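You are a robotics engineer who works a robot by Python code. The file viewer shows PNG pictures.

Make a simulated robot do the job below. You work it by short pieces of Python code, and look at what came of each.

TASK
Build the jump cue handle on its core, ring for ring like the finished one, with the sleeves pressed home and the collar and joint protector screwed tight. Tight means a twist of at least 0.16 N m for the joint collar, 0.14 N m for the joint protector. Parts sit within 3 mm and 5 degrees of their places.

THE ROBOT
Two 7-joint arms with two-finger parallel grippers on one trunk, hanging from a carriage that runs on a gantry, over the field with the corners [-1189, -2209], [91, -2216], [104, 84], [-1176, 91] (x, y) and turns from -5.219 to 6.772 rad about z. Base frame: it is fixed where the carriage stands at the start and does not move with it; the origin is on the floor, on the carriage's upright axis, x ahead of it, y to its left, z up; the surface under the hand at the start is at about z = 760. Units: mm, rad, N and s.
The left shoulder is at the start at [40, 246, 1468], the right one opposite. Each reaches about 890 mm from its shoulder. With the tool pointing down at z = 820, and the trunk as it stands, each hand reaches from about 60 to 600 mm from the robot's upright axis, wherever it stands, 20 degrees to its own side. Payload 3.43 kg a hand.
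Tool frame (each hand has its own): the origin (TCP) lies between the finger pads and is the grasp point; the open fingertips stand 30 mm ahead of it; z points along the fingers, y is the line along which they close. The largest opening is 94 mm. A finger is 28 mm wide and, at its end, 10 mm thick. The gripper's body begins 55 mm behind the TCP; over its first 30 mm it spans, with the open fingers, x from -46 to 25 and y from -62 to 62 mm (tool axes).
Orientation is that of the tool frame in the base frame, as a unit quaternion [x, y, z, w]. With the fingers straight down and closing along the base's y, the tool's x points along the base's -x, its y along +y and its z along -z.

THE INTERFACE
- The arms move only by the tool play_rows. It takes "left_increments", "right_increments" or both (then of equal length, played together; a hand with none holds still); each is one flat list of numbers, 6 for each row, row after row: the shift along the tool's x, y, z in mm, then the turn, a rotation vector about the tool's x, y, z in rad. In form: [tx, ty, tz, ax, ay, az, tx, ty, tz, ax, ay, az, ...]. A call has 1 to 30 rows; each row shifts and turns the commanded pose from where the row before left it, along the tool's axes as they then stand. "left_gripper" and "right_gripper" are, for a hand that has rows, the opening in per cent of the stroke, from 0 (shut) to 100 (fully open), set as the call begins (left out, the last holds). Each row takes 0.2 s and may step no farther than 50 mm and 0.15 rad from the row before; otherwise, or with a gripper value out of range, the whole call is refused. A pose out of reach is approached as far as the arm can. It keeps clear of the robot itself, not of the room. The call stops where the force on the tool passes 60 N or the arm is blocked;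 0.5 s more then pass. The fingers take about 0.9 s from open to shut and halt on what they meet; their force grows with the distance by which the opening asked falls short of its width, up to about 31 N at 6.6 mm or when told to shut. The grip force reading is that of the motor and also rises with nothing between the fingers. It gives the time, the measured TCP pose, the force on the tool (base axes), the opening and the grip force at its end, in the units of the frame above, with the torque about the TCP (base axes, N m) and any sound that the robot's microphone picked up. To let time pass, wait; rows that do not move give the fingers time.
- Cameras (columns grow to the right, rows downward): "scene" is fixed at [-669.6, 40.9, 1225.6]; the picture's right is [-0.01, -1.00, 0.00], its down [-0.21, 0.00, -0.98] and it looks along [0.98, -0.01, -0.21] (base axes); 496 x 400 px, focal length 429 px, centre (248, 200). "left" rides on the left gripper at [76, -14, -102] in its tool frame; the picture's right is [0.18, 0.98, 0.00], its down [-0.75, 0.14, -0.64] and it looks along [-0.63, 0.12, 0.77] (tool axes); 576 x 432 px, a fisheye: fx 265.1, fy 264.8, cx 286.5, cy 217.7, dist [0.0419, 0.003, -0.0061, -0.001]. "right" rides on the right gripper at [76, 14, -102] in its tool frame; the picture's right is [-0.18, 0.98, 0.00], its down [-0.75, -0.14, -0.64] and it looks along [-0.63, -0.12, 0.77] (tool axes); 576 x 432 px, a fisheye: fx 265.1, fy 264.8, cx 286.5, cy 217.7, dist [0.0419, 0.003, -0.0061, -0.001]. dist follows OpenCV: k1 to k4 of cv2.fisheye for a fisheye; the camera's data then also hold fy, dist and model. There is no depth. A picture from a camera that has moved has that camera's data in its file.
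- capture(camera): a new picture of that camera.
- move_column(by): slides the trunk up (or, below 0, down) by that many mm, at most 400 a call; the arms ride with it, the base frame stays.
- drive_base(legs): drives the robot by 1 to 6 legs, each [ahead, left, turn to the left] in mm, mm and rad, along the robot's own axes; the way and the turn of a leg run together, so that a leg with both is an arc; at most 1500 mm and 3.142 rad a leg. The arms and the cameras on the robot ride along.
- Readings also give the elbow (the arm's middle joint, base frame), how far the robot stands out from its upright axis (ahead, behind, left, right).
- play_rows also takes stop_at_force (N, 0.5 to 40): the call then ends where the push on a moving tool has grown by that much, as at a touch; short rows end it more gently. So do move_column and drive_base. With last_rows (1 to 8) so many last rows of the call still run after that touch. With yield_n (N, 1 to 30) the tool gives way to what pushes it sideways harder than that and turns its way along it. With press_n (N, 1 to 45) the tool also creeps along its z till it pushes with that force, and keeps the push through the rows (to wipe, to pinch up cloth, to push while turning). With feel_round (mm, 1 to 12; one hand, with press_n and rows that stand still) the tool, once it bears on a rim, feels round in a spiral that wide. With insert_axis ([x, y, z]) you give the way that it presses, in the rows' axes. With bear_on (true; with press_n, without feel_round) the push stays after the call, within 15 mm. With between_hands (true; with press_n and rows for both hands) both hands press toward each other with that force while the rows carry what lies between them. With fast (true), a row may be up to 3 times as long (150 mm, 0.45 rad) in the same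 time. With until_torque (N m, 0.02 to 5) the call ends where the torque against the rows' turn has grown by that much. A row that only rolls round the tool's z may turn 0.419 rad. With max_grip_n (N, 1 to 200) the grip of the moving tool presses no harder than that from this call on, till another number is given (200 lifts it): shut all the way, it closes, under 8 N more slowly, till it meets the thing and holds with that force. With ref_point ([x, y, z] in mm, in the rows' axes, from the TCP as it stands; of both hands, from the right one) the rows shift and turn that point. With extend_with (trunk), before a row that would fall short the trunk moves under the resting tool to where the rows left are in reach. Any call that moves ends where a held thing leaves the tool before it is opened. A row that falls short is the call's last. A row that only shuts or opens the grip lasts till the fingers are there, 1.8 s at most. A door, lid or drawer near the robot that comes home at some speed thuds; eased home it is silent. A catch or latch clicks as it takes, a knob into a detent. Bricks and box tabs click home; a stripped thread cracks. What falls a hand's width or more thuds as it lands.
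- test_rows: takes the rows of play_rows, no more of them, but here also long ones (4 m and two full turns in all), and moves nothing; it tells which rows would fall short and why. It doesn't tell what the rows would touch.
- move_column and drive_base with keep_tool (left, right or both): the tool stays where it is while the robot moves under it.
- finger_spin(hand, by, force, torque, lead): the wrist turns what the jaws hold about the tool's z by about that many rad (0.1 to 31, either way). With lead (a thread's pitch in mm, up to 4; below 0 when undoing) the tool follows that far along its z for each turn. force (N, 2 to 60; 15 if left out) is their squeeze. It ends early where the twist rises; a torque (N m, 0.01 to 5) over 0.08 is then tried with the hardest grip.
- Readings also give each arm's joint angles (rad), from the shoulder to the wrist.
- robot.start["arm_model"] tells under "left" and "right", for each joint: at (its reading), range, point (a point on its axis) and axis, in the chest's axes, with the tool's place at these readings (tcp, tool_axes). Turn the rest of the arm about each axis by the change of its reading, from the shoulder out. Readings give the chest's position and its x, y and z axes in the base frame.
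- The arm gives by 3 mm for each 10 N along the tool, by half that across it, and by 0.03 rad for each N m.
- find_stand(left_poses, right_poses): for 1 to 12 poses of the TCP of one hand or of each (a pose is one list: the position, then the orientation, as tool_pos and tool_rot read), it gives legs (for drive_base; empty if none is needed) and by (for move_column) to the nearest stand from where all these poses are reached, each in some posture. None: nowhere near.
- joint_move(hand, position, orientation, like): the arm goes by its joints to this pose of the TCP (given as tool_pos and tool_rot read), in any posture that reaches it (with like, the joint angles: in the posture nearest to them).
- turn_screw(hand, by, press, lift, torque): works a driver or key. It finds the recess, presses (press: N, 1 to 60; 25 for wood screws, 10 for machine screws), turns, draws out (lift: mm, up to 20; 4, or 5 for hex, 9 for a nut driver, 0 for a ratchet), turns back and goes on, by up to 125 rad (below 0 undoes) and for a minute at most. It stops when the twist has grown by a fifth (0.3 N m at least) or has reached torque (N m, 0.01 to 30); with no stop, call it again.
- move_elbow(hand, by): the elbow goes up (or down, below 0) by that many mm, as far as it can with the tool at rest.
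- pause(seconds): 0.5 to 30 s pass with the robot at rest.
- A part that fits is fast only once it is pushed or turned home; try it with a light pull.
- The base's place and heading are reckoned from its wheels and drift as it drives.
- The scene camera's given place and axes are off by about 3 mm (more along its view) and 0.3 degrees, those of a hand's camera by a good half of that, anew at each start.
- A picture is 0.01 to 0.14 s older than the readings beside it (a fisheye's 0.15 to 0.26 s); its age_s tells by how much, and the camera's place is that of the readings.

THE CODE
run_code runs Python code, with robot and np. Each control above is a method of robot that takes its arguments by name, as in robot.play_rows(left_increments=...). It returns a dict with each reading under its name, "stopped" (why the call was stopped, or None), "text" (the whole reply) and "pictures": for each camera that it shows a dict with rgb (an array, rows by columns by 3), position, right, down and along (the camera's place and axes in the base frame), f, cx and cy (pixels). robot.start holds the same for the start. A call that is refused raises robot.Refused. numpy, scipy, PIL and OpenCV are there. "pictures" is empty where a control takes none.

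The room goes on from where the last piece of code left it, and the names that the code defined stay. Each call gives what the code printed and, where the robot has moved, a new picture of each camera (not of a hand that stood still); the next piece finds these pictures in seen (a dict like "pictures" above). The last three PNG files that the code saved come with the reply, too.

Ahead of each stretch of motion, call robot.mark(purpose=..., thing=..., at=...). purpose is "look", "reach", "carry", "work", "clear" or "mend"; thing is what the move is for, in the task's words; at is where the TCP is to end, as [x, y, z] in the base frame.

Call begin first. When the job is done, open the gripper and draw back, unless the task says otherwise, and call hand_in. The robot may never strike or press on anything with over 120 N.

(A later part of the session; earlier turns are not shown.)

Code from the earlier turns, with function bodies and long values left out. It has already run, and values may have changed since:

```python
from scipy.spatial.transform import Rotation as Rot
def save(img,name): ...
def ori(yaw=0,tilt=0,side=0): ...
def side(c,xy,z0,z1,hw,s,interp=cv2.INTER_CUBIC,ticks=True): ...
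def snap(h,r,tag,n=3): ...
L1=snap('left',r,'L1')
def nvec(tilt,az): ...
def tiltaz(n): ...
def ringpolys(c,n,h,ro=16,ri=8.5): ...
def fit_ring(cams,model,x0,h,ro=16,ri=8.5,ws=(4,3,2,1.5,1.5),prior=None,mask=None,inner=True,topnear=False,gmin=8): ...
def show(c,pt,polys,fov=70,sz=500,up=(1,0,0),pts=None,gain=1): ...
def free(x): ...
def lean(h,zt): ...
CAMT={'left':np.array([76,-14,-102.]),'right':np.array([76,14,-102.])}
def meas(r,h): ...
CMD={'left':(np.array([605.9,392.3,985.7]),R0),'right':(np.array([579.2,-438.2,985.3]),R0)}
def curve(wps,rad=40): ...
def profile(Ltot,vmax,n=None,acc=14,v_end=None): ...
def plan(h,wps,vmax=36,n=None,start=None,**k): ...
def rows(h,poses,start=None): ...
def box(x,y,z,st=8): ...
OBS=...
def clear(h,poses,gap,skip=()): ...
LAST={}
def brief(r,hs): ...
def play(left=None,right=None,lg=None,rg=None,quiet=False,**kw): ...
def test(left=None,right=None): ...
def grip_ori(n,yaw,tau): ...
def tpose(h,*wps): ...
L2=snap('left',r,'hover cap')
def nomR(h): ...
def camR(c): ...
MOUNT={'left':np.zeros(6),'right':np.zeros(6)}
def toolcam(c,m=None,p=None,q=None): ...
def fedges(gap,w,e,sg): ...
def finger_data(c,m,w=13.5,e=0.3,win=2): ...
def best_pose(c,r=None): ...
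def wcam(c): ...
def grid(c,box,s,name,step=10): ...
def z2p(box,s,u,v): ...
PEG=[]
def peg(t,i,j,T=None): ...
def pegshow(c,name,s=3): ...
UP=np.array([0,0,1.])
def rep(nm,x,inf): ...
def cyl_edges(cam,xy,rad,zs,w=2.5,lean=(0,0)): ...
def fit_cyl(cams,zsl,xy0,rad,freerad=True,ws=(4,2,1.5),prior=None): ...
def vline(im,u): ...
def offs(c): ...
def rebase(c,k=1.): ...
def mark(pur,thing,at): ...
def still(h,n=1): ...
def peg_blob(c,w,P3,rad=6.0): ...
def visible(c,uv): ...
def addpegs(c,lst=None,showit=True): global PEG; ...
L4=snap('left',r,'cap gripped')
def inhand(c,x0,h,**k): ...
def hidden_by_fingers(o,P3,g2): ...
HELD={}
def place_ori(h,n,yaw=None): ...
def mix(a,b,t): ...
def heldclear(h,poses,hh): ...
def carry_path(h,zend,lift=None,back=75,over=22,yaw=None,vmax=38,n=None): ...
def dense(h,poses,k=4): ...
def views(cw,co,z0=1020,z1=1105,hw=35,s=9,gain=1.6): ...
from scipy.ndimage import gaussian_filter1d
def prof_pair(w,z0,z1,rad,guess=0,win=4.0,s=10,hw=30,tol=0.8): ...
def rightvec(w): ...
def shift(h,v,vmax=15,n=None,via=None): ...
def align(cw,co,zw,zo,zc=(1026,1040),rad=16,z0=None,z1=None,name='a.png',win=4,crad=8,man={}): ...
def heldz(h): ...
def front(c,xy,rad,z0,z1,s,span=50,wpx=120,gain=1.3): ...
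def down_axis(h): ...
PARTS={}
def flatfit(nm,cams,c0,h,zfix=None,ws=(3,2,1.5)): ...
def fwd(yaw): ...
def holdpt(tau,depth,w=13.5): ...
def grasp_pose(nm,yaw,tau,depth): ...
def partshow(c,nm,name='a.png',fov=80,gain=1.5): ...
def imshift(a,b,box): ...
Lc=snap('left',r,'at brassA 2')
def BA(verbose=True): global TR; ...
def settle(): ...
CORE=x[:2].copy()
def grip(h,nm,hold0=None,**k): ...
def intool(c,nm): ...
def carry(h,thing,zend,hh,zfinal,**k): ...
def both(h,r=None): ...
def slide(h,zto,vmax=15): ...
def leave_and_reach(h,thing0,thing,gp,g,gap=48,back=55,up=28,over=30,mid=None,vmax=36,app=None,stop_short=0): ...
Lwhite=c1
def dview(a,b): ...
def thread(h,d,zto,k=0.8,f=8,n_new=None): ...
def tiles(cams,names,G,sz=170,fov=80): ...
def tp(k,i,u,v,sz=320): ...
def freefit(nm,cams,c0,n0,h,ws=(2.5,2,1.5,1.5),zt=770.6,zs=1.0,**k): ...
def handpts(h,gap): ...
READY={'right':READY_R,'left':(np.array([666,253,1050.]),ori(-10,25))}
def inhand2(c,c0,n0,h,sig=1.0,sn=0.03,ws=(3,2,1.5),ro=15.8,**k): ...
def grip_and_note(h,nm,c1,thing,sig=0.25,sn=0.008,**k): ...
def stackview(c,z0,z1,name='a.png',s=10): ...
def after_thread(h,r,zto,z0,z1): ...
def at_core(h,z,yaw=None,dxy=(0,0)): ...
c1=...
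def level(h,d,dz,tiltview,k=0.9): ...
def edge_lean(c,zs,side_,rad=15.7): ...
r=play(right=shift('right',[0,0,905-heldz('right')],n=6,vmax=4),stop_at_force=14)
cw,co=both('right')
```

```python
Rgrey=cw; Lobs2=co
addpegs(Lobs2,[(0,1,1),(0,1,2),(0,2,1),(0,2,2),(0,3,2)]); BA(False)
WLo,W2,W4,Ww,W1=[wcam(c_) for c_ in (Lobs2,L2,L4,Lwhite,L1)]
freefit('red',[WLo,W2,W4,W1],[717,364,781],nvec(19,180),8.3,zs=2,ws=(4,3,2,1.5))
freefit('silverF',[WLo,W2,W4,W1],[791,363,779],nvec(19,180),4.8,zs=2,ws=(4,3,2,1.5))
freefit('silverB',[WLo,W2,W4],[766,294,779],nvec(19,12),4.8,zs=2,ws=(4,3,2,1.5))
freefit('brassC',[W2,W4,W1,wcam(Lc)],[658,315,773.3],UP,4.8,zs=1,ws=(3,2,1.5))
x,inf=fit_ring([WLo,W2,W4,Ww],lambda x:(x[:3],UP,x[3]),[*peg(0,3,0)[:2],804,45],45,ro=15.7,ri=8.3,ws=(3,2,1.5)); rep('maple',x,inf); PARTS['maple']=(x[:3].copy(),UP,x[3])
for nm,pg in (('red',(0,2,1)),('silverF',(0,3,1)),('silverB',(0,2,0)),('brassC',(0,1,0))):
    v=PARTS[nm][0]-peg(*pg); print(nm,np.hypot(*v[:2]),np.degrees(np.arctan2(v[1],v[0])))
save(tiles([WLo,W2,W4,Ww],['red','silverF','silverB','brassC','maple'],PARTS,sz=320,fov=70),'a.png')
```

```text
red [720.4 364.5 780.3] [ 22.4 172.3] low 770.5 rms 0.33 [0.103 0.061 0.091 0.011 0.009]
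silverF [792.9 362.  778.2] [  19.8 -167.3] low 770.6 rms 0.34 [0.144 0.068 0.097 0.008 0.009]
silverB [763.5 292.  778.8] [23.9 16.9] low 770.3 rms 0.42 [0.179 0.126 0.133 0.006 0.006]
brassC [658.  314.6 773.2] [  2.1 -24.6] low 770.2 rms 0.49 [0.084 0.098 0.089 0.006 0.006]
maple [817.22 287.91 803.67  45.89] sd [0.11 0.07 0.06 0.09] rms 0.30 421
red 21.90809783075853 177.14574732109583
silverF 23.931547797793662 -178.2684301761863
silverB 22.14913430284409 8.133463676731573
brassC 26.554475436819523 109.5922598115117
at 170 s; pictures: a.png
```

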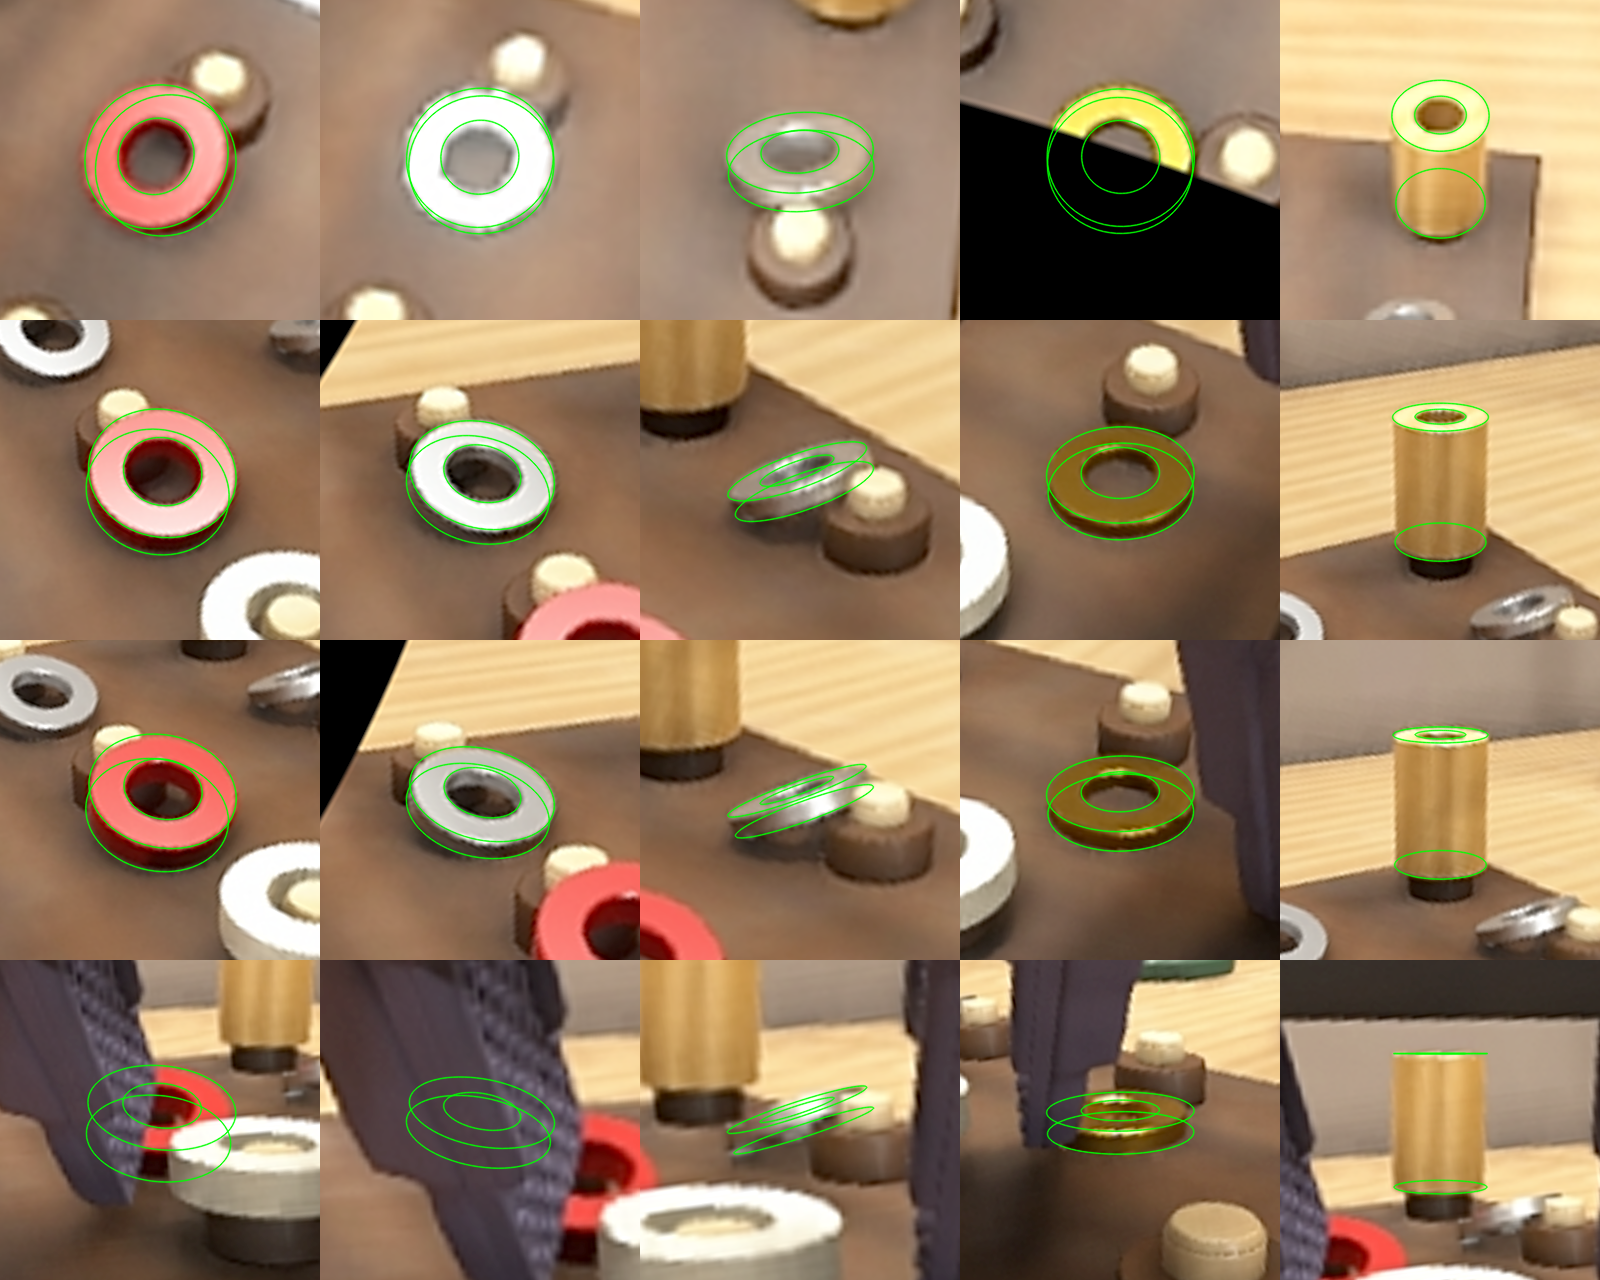

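```python
PARTS['silverB']=(np.array([763.6,292.2,778.8]),nvec(22.5,11),4.8); nS=PARTS['silverB'][1]
PARTS['red']=(np.array([720.4,364.5,780.3]),nvec(22.4,175),8.3)
PARTS['silverF']=(np.array([792.9,362.0,778.3]),nvec(20.2,-175),4.8)
PARTS['brassC']=(np.array([658.0,314.6,773.0]),UP,4.8)
gp,g=grasp_pose('silverB',11,45,5.8)
rebase(Lobs2,0.5)
p,q=CMD['right']
wr=[(p+[0,0,3]-fwd(35)*65+[0,0,15],q,30),(READY['right'][0]+[-20,0,-35],READY['right'][1],50),READY['right']]
wl=[(gp+nS*14+[-5,0,60],g,30),(gp+nS*14,g)]
pl=plan('left',wl,n=12); pr=plan('right',wr,n=12)
OBS['stack']=(*CORE,16,760,939)
print(clear('left',dense('left',pl),46),clear('right',dense('right',pr),48)); t=test(pl,pr); print(t); assert t.startswith('every')
mark('clear','grey sleeve',READY['right'][0]); play(right=still('right'),rg=48,quiet=True)
mark('reach','silver ring',gp)
play(pl,pr,lg=46,quiet=True); r=settle(); brief(r,['left','right'])
c1,Robs2=both('left',r)
save(np.vstack([addpegs(c1),addpegs(Robs2)]),'b.png'); partshow(c1,'silverB');
```

```text
{'fing-z': 786.4, 'fing-maple': 9.1} {'fing-core': 12.7, 'fing-stack': 5.1, 'body-core': 19.6}
every row is in reach
left t 174.6 pos [766.4 293.6 818.6] off [-1.3  0.6 -0.7] roff [-0.002 -0.004 -0.007] F [-0.2, -0.6, 0.0] T [-0.03, 0.0, 0.0] gap 45.8 gf 0.0 
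   q [0.96, 0.241, -1.274, 0.6, -0.691, -0.52, 1.733] chest z 1370.2
right t 174.6 pos [ 666.1  -47.3 1049.2] off [ 0.1 -2.3 -0.8] roff [ 0.004 -0.     0.001] F [-1.1, 0.5, 0.3] T [-0.01, 0.01, -0.01] gap 47.9 gf 0.0 
   q [1.077, 0.524, -1.089, 1.639, -1.456, -0.719, 2.262] chest z 1370.2
silverB in tool [18.8  0.2 36.5] [-0.709  0.001 -0.705]
at 175 s; pictures: scene, right, left, b.png, a.png
```

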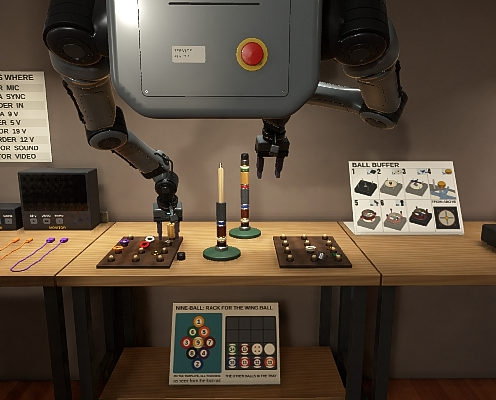

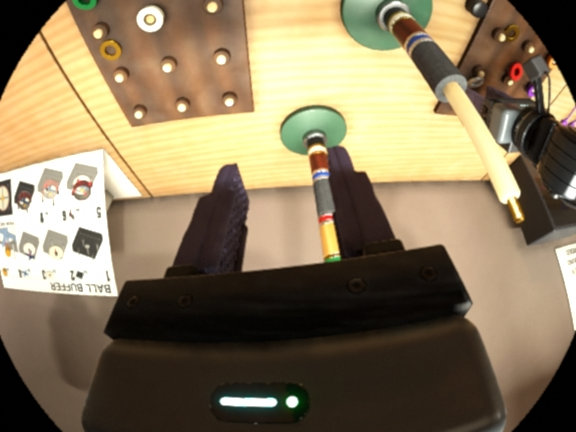

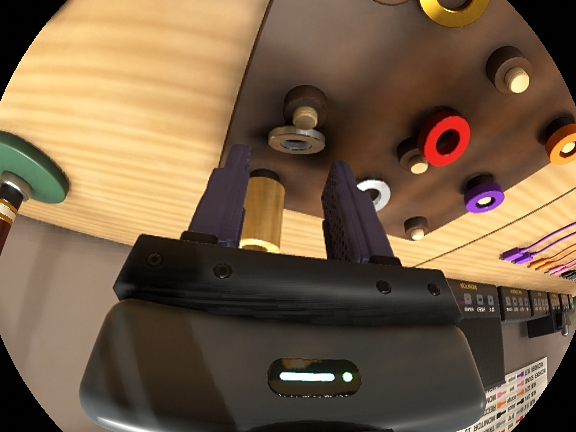

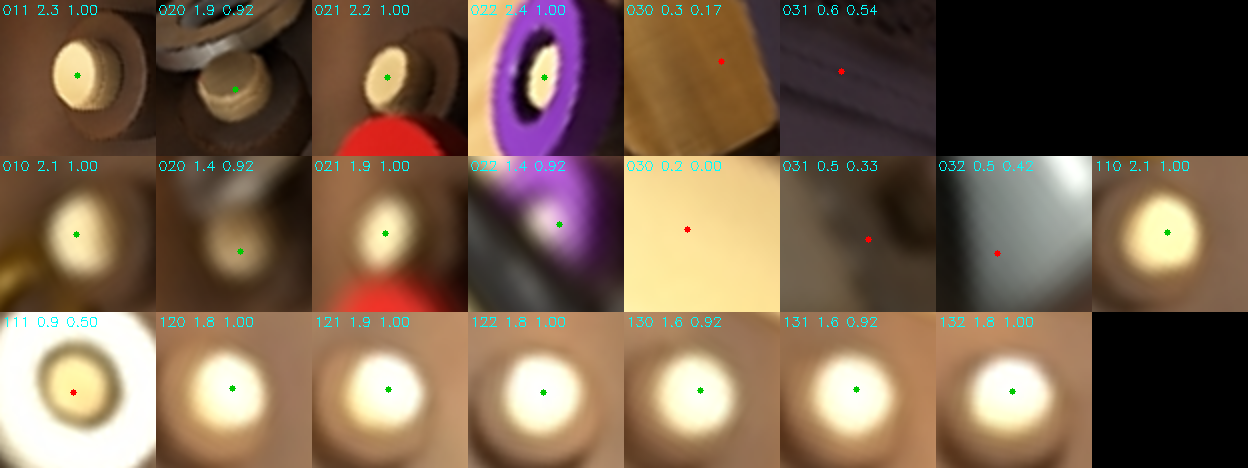

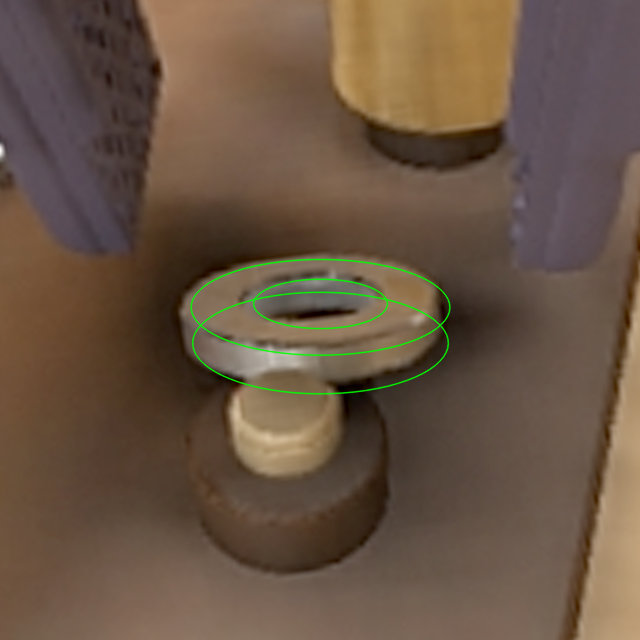

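```python
Lat_sB=c1
PEG[:]=[o for o in PEG if not ((o[0] is c1 and o[1:4]==(0,2,0)) or (o[0] is Robs2 and o[1:4] in ((0,2,0),(0,2,2))))]; BA(False); print(MOUNT)
WLo,W2,W4,Wn=[wcam(c_) for c_ in (Lobs2,L2,L4,c1)]
c,n,h=PARTS['silverB']; freefit('silverB',[WLo,W2,W4,Wn],c+[0,.5,.3],n,4.8,zs=2,ws=(2,1.5,1.5)); print(intool(c1,'silverB'))
c,n,h=PARTS['red']; freefit('red',[WLo,W2,W4,Wn],c,n,8.3,zs=2,ws=(2,1.5,1.5))
i1=partshow(c1,'silverB',None)
nS=PARTS['silverB'][1]; gp,g=grasp_pose('silverB',13,45,5.8)
rebase(c1,0.6)
pl=plan('left',[(gp+nS*8,g,5),(gp,g)],n=4); print(clear('left',pl,46))
r=play(pl,stop_at_force=4); r=settle(); c1=snap('left',r,'at silverB'); print(r['left_mean force'])
save(np.hstack([i1,partshow(c1,'silverB',None)]),'a.png'); print(holdpt(45,5.8))
```

```text
{'left': array([ 0.0034, -1.023 , -1.0757, -0.0019,  0.0025,  0.0029]), 'right': array([-1.0788,  0.7577,  4.2709,  0.0006,  0.001 , -0.002 ])}
silverB [763.2 293.  779.3] [23.8 16.9] low 770.8 rms 0.44 [0.125 0.067 0.113 0.004 0.005]
(array([18.3317,  1.243 , 35.8965]), array([-0.7227,  0.0424, -0.6899]), 4.8)
red [720.  364.9 780.7] [ 21.6 168.5] low 771.1 rms 0.43 [0.058 0.042 0.05  0.008 0.006]
silverB in tool [18.3  1.2 35.9] [-0.723  0.042 -0.69 ]
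{'fing-z': 773.1, 'fing-maple': 9.9}
left t 176.0 pos [763.6 293.9 807.3] off [1.2 0.3 0.5] roff [ 0.005 -0.003 -0.   ] F [-0.8, 0.5, 0.2] T [0.02, 0.01, 0.02] gap 45.8 gf 0.0 
   q [0.949, 0.204, -1.246, 0.517, -0.679, -0.492, 1.731] chest z 1370.2
STOP: None | ["left joints allow a turn about the tool's z of: [5.76, -5.236]"]
[0.32, -0.22, 0.32]
silverB in tool [11.1  0.4 25.9] [-0.709  0.003 -0.705]
[ 9.3988  0.     25.8988]
at 176 s; pictures: scene, left, a.png
```

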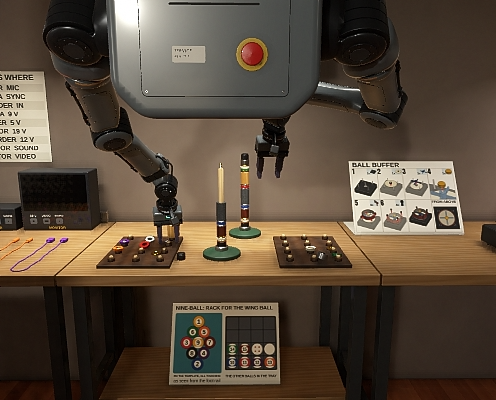

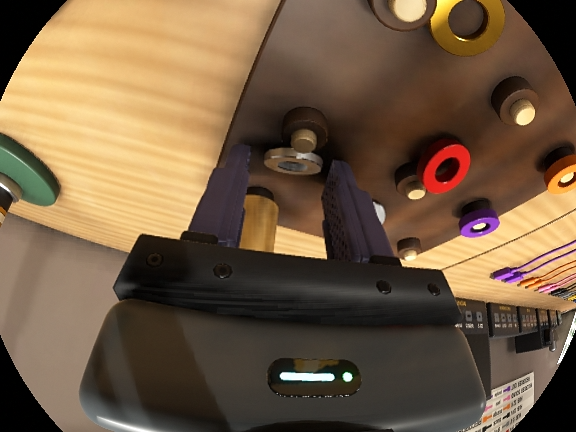

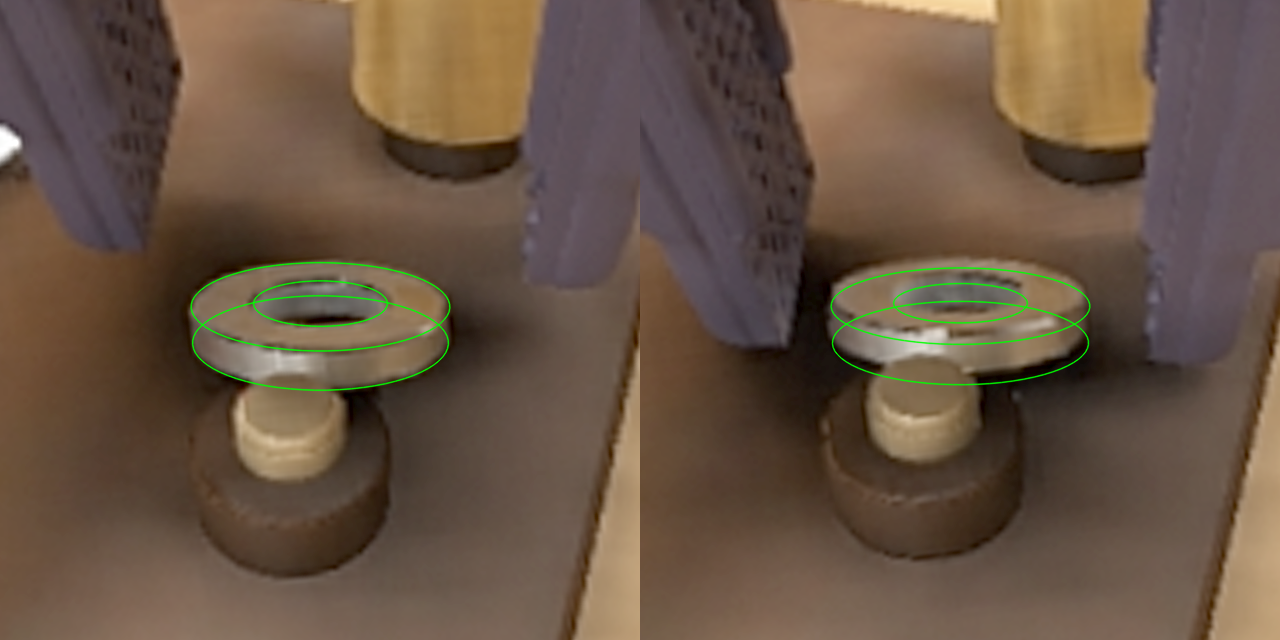

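```python
def grip_simple(h,thing,c0,n0,hh):
    mark('reach',thing,CMD[h][0]); cg=grip(h,thing,quiet=True); r=LAST['r']; print('gap',r[h+'_finger_gap'],r[h+'_grasp_force'],r[h+'_force'])
    assert 28<r[h+'_finger_gap']<33
    cc=np.array(c0,float); n=np.array(n0,float); n/=np.linalg.norm(n); HELD[h]=(cc,n); tc=toolcam(cg)
    save(np.hstack([show(tc,cc,ringpolys(cc,n,hh,15.7,8.3),fov=max(56,hh+30),gain=1.6,up=n,sz=450),show(tc,cc,[],fov=max(56,hh+30),gain=1.6,up=n,sz=450)]),'b.png'); return cg
cg=grip_simple('left','silver ring',[10.1,0,25.2],[-0.709,0.0,-0.705],4.8)
cw,co=carry('left','silver ring',1057,5,943,over=30,lift=[-4,0,50])
d=align(cw,co,(1055.5,1058.5),(1053,1056),rad=15.7)
```

```text
gap 30.6 31.0 [0.4, -0.1, 0.5]
15 {'fing-z': 775.8, 'fing-core': 7.0, 'fing-maple': 12.7} held-core 15.0
every row is in reach
left t 181.6 pos [ 667.9  111.3 1082.4] off [1.8 1.  0.5] roff [ 0.002 -0.007  0.003] F [0.3, -0.5, -0.4] T [0.05, 0.0, 0.01] gap 30.6 gf 31.3 
   q [1.047, 0.595, -1.208, 1.822, -0.855, -0.684, 1.663] chest z 1371.6
left core -0.20 r7.80 s31 | part -1.40 r15.90 s52
right core 0.15 r8.35 s42 | part 0.50 r15.20 s64
part minus core [1.04 0.79] per view [-1.2   0.35]
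at 182 s; pictures: scene, left, b.png, a.png
```

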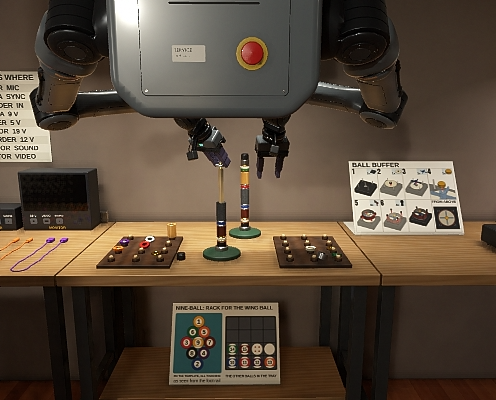

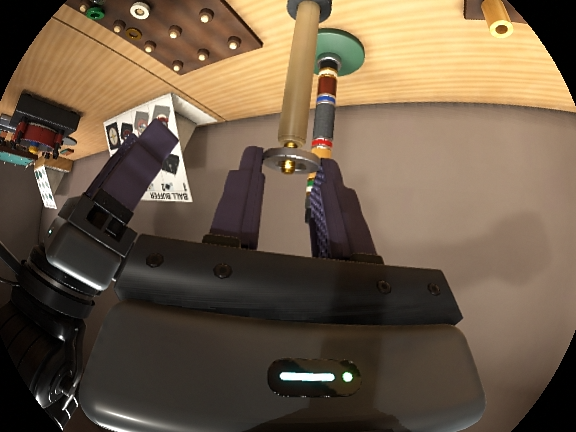

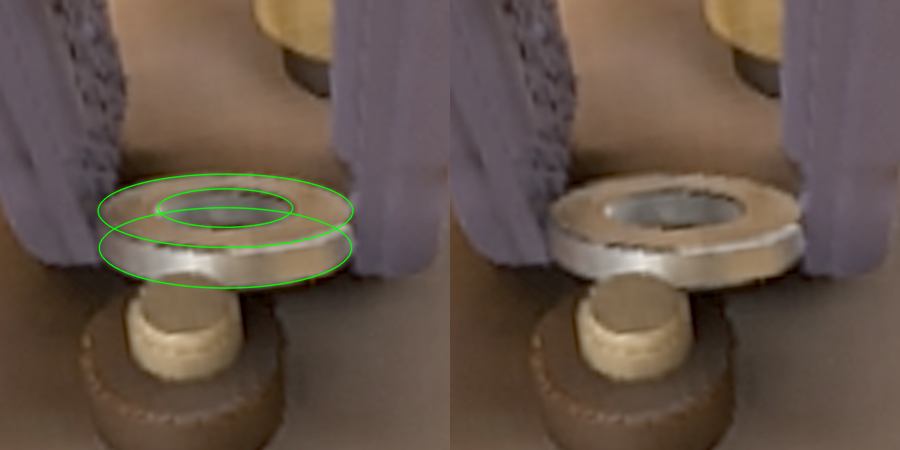

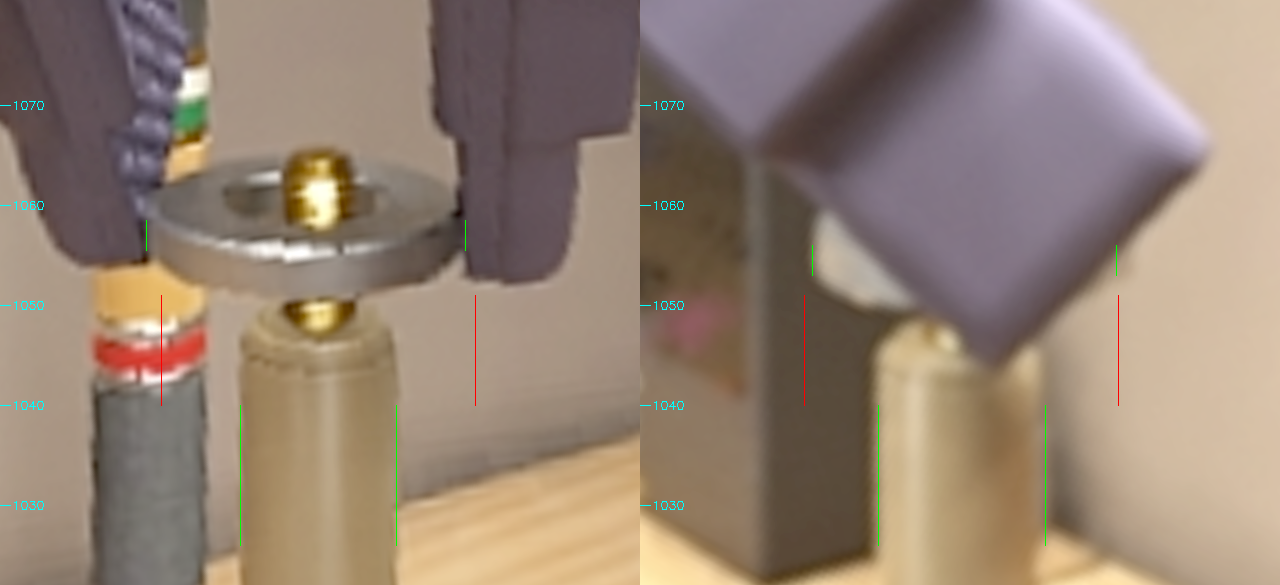

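```python
r=thread('left',dview(-1.2,0.8),1036,k=0.75)
ok,cw,co=after_thread('left',r,938.5+2+6,890,975)
p,q=CMD['left']
for nm,yaw,tau,dep in (('red',-8,26,7),('silverF',0,27,5.3)):
    gp,g=grasp_pose(nm,yaw,tau,dep); print(nm,gp,clear('left',[(gp,g)],46),g.apply(CAMT['left'])+gp)
    for cy in (-35,-20,-50):
        qc=ori(cy,tau); hp=holdpt(tau,dep); pc=lambda z:np.r_[CORE,z]-qc.apply(hp)
        print('  core yaw',cy,tpose('left',(p-fwd(-35)*55,q),(gp+[0,0,60],g),(gp,g),(gp+[0,0,50],g),(pc(1090)+[0,70,0],qc),(pc(1090),qc),(pc(985),qc)))
```

```text
left t 183.5 pos [ 667.   109.9 1069.9] off [2.  0.1 9. ] roff [ 0.002 -0.007  0.003] F [-0.6, 0.3, 0.6] T [-0.01, -0.01, 0.0] gap 30.5 gf 30.6 
   q [1.037, 0.595, -1.237, 1.812, -0.805, -0.686, 1.634] chest z 1371.5
STOP: stopped in row 6 (left hand): the force on the tool changed by as much as was asked; the commanded pose now lies on the row's line, as far along as the tool got | ["left joints allow a turn about the tool's z of: [5.411, -2.618]", "stopped in row 6 (left hand): the force on the tool changed by as much as was asked; the commanded pose now lies on the row's line, as far along as the tool got"]
[-0.62, 0.08, 0.26] 1045.0144292486743
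left core 0.10 r7.80 s33 | part -0.30 r15.20 s69
right core -0.70 r8.10 s44 | part 3.25 r15.20 s30
part minus core [ 3.76 -1.59] per view [-0.4   3.95]
red [709.727  366.8769 804.4178] {'fing-z': 773.5, 'body-z': 821.7, 'cam-z': 792.8} [582.4993 371.4508 817.3869]
  core yaw -35 every row is in reach
  core yaw -20 every row is in reach
  core yaw -50 every row is in reach
silverF [781.9261 361.1791 803.6167] {'fing-z': 772.4, 'fing-maple': 25.1, 'body-z': 820.8, 'cam-z': 792.2} [655.5437 346.0979 816.8847]
  core yaw -35 every row is in reach
  core yaw -20 every row is in reach
  core yaw -50 every row is in reach
at 184 s; pictures: scene, left, a.png
```

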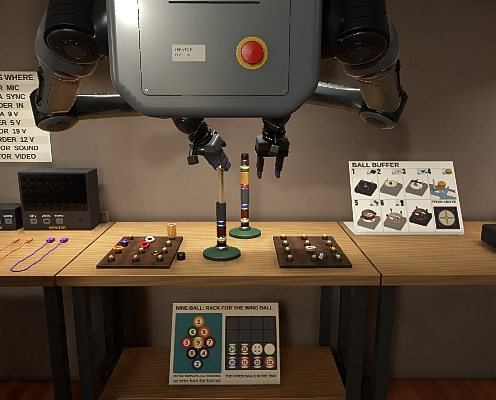

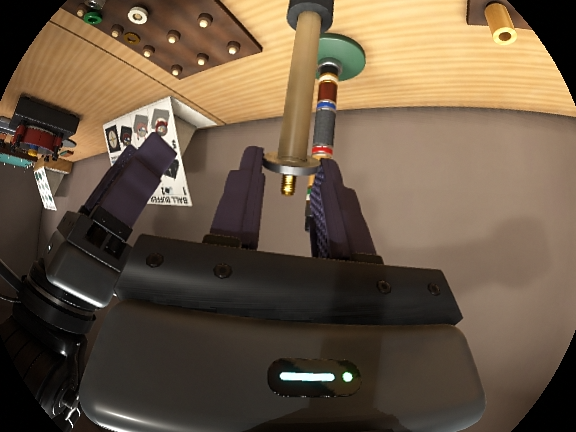

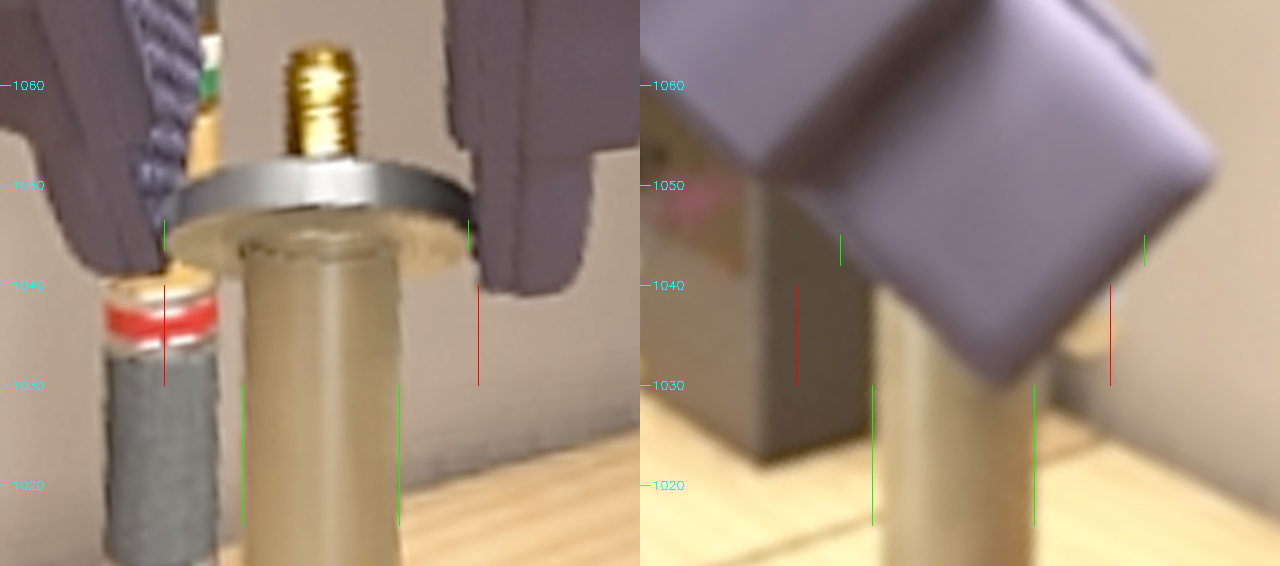

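```python
wl_,wr_=wcam(cw),wcam(co); f=fwd(-35)
def zoom(w,polys,z=1046,fov=55): return np.hstack([show(w,np.r_[CORE,z],polys,fov=fov,sz=700,up=(0,0,1),gain=1.4)])
def m(x):
    n=nvec(x[3],-35); return np.r_[CORE,x[2]]+f*x[0]+np.array([-f[1],f[0],0])*x[1],n
p,q=best_pose(cw)
def mask(cam,P3,uv): return ~hidden_by_fingers(q.inv().apply(cam['position']-p),q.inv().apply(P3-p),15.6)
x,inf=fit_ring([wl_],m,[1,0,1046,30],4.8,ro=15.7,ri=0,mask=mask,topnear=True,ws=(3,2,1.5),prior=lambda x:np.repeat([(x[0]-1.0)/.3],9)); print(x,inf['rms'])
c,n=m(x); pol=ringpolys(c,n,4.8,15.7,8.4)
save(np.vstack([np.hstack([zoom(wl_,pol),zoom(wr_,pol)]),np.hstack([zoom(wl_,[]),zoom(wr_,[])])[150:550]]),'a.png')
```

```text
[   1.0179   -1.4835 1046.3099   28.8865] 0.4348890666694036
at 184 s; pictures: a.png
```

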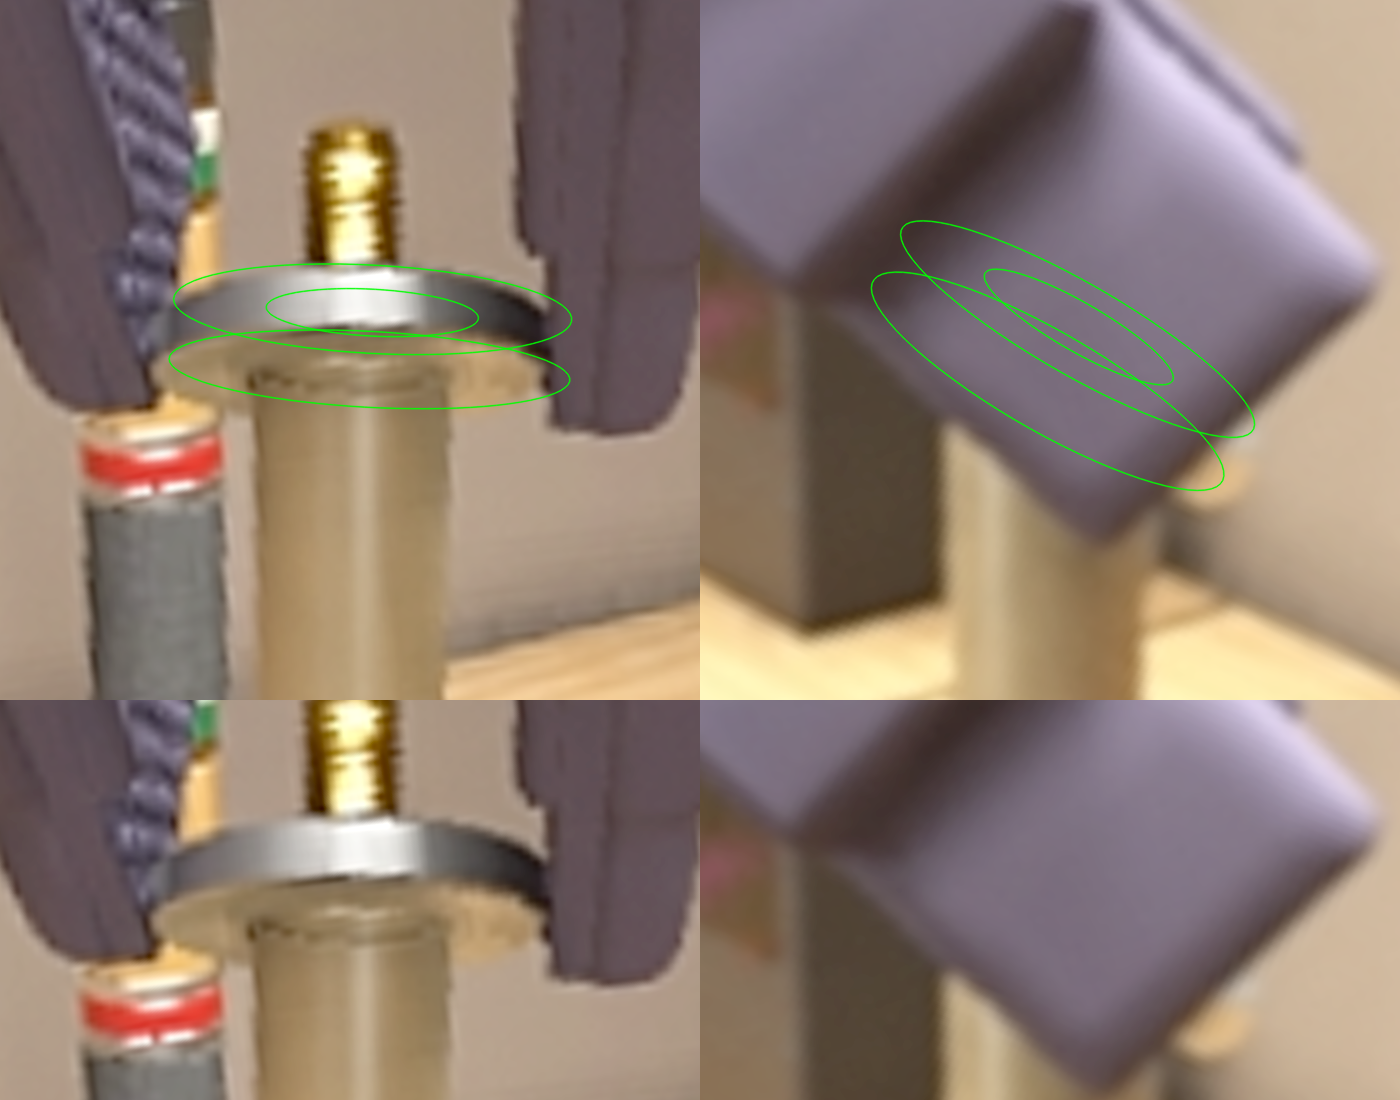

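```python
mark('mend','silver ring',CMD['left'][0]-f*2.2)
p,q=CMD['left']
pl=[(p+[0,0,.3],q),(p+[0,0,.6],q),(p+[0,0,.6],q),(p-f*0.8+[0,0,.6],q),(p-f*1.6+[0,0,.6],q),(p-f*2.2+[0,0,.3],q)]
r=play(pl,lg=0,max_grip_n=7,stop_at_force=7)
cw,co=both('left'); print(LAST['r']['left_mean force'],LAST['r']['left_grasp_force'])
save(np.hstack([zoom(wcam(cw),[]),zoom(wcam(co),[])]),'a.png')
```

```text
left t 185.4 pos [ 666.3  110.6 1068.4] off [ 1.1 -0.6 -1.8] roff [-0.    -0.003 -0.002] F [2.4, -0.5, 0.2] T [-0.02, -0.08, 0.02] gap 30.9 gf 7.7 
   q [1.033, 0.6, -1.237, 1.819, -0.799, -0.689, 1.632] chest z 1371.6
STOP: None | ["left joints allow a turn about the tool's z of: [5.411, -2.443]"]
[2.27, -0.18, 0.29] 7.4
at 186 s; pictures: scene, a.png
```

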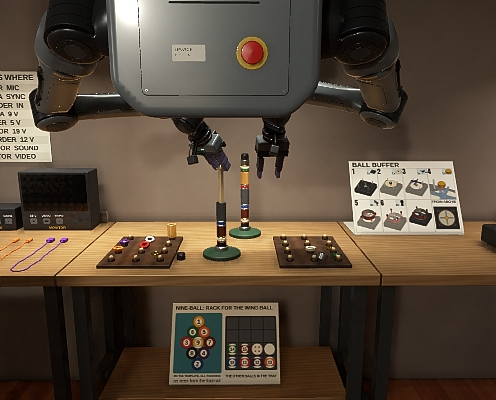

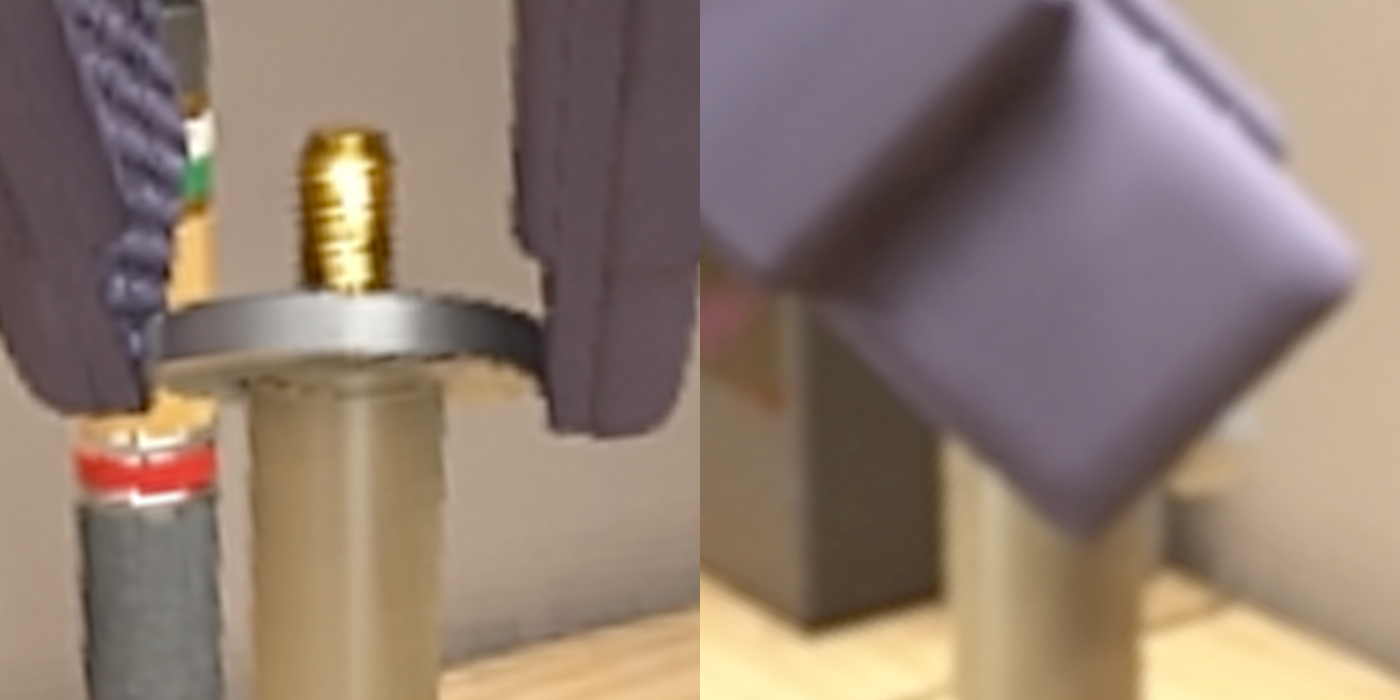

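```python
p,q=CMD['left']
pl=[(p+[0,0,.5],q),(p+[0,0,1.0],q),(p-f*0.4+[0,0,1.2],q),(p-f*0.8+[0,0,1.2],q),(p-f*1.1+[0,0,1.2],q)]
r=play(pl,lg=0,max_grip_n=3.5,stop_at_force=5)
cw,co=both('left'); print(LAST['r']['left_mean force'],LAST['r']['left_grasp_force'])
save(np.hstack([zoom(wcam(cw),[]),zoom(wcam(co),[])]),'a.png')
```

```text
left t 187.1 pos [ 664.3  113.  1070.4] off [ 0.   1.2 -1. ] roff [0.001 0.004 0.   ] F [1.7, 1.6, 0.2] T [-0.03, -0.07, 0.01] gap 30.5 gf 2.0 
   q [1.035, 0.6, -1.232, 1.82, -0.815, -0.686, 1.644] chest z 1371.6
STOP: None | ["left joints allow a turn about the tool's z of: [5.411, -2.443]"]
[1.53, 0.13, 0.35] 2.0
at 188 s; pictures: scene, a.png
```

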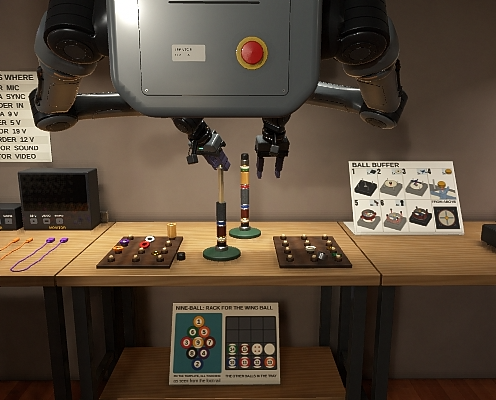

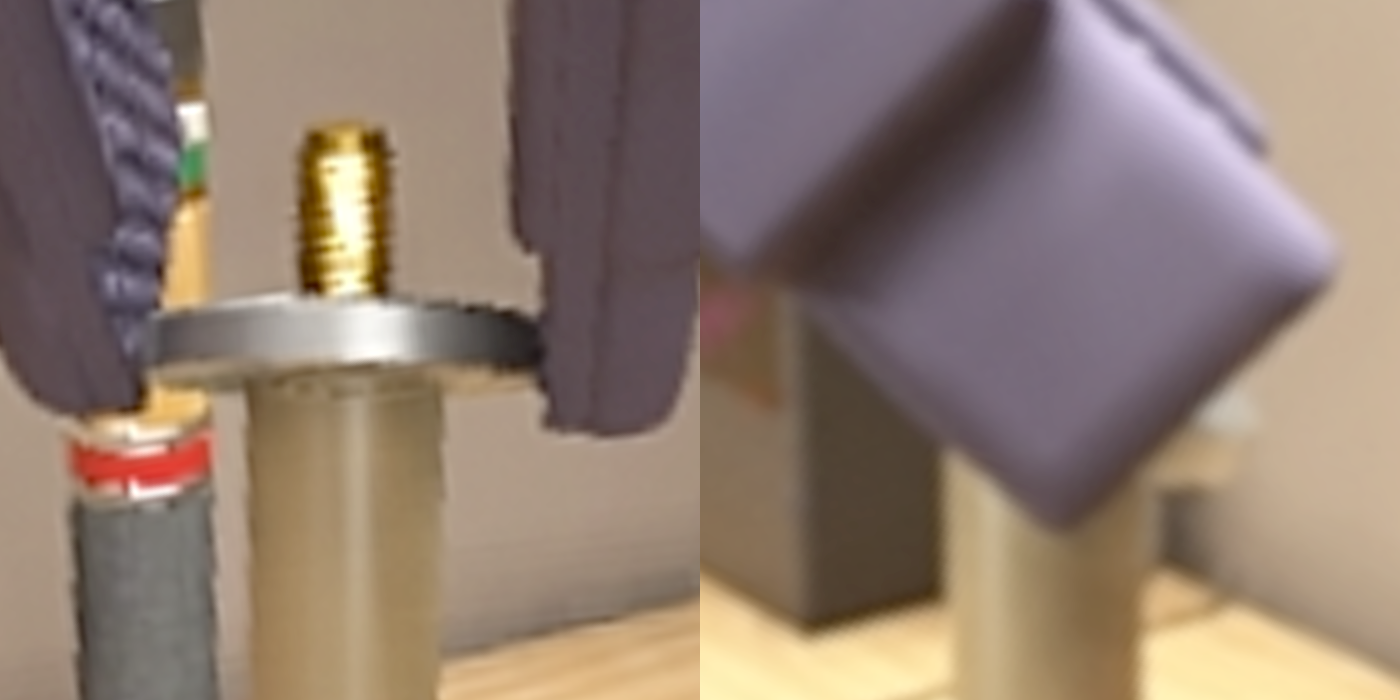

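```python
p,q=CMD['left']
pl=[(p,q),(p,q),(p-f*0.3,q)]+[(p-f*0.5+[0,0,-z],q) for z in (0.5,1.5,2.5,3.5,4.5,5.5)]
r=play(pl,lg=0,max_grip_n=9,stop_at_force=6)
cw,co=both('left'); print(LAST['r']['left_mean force'],LAST['r']['left_grasp_force'])
save(np.hstack([zoom(wcam(cw),[]),zoom(wcam(co),[])]),'a.png')
```

```text
left t 190.1 pos [ 663.9  113.3 1070. ] off [0.  1.2 4.1] roff [-0.001 -0.002  0.002] F [2.6, 0.5, 0.4] T [-0.01, -0.04, 0.02] gap 30.2 gf 7.9 
   q [1.028, 0.604, -1.234, 1.827, -0.801, -0.695, 1.634] chest z 1371.5
STOP: stopped in row 9 (left hand): the force on the tool changed by as much as was asked; the commanded pose now lies on the row's line, as far along as the tool got | ["left joints allow a turn about the tool's z of: [5.411, -2.443]", "stopped in row 9 (left hand): the force on the tool changed by as much as was asked; the commanded pose now lies on the row's line, as far along as the tool got"]
[2.57, 0.09, -0.39] 8.6
at 191 s; pictures: scene, a.png
```

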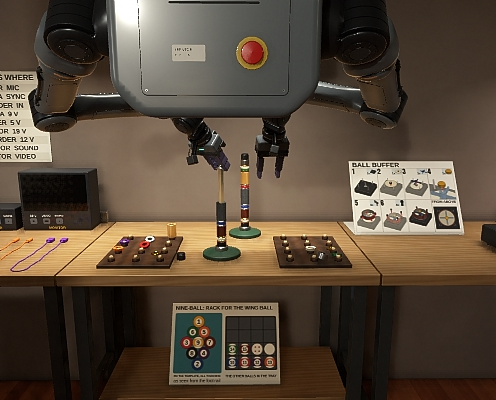

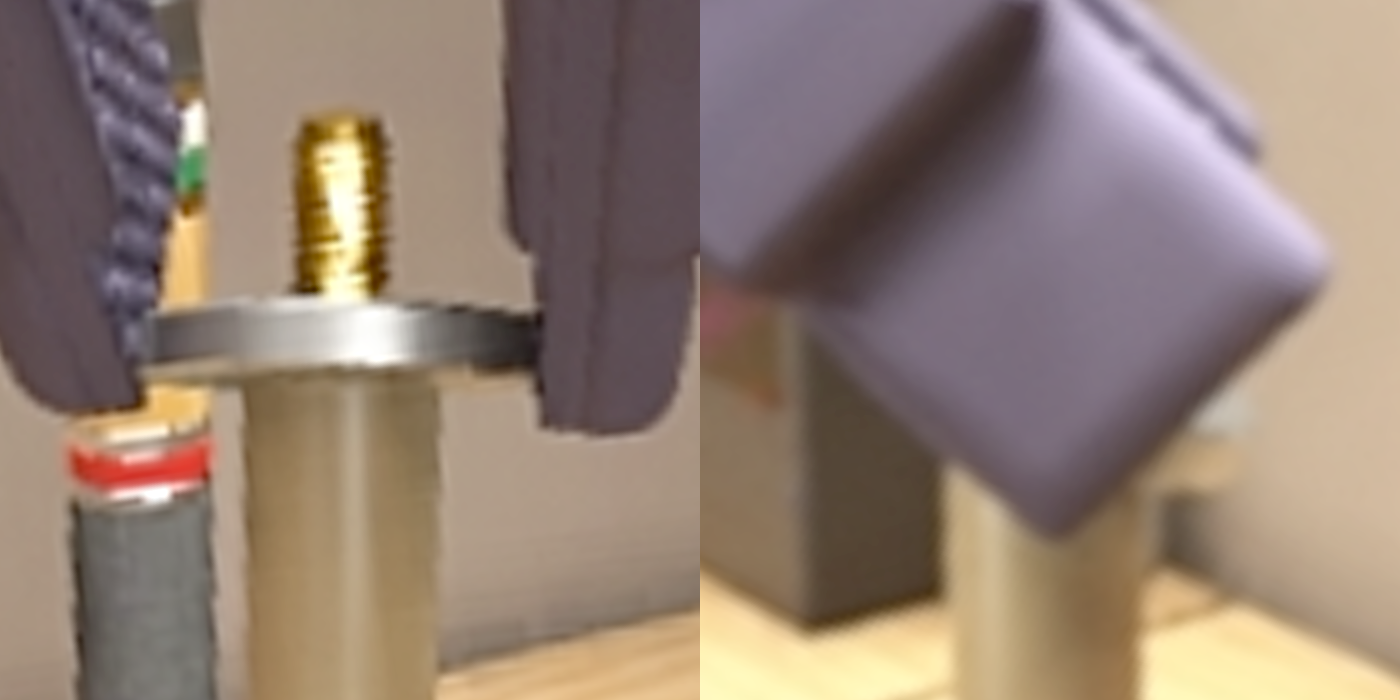

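```python
p,q=CMD['left']; hc=np.array([9.3,0,26.0]); c=p+q.apply(hc); print(c-np.r_[CORE,0])
lat=np.array([-f[1],f[0],0])
def pitched(a,dz,df=0):
    q2=Rot.from_rotvec(-lat*np.radians(a))*q; return (c+[0,0,dz]+f*df-q2.apply(hc),q2)
pl=[pitched(0,0),pitched(0,0.3),pitched(2,1.5),pitched(5,3),pitched(9,4,-.1),pitched(13,4.5,-.2),pitched(16.5,4.5,-.3),pitched(19,4.5,-.3)]
print(test(pl))
r=play(pl,lg=0,max_grip_n=200,stop_at_force=7)
HELD['left']=(hc,CMD['left'][1].inv().apply(UP))
cw,co=both('left'); print(LAST['r']['left_mean force'],LAST['r']['left_grasp_force'])
save(np.hstack([zoom(wcam(cw),[]),zoom(wcam(co),[])]),'b.png')
z=heldz('left'); print(z); d=align(cw,co,(z-1.5,z+1.5),(z-3,z),zc=(1016,1030),rad=15.7)
```

```text
[  -0.4301    2.2529 1045.1463]
every row is in reach
left t 192.6 pos [ 656.8  115.7 1069.9] off [-0.8 -2.   0.7] roff [-0.     0.009 -0.001] F [0.5, -0.1, 0.6] T [-0.01, -0.03, 0.0] gap 29.4 gf 29.5 
   q [0.855, 0.735, -1.335, 1.929, -0.089, -0.644, 1.169] chest z 1371.6
STOP: None | ["left joints allow a turn about the tool's z of: [4.887, -2.793]"]
[0.15, 0.21, 0.13] 29.8
1049.6462503686596
left core -0.05 r7.75 s33 | part 1.50 r15.20 s31
right core -0.70 r8.10 s25 | part -1.45 r16.15 s17
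part minus core [-1.62 -0.89] per view [ 1.55 -0.75]
at 193 s; pictures: scene, left, b.png, a.png
```

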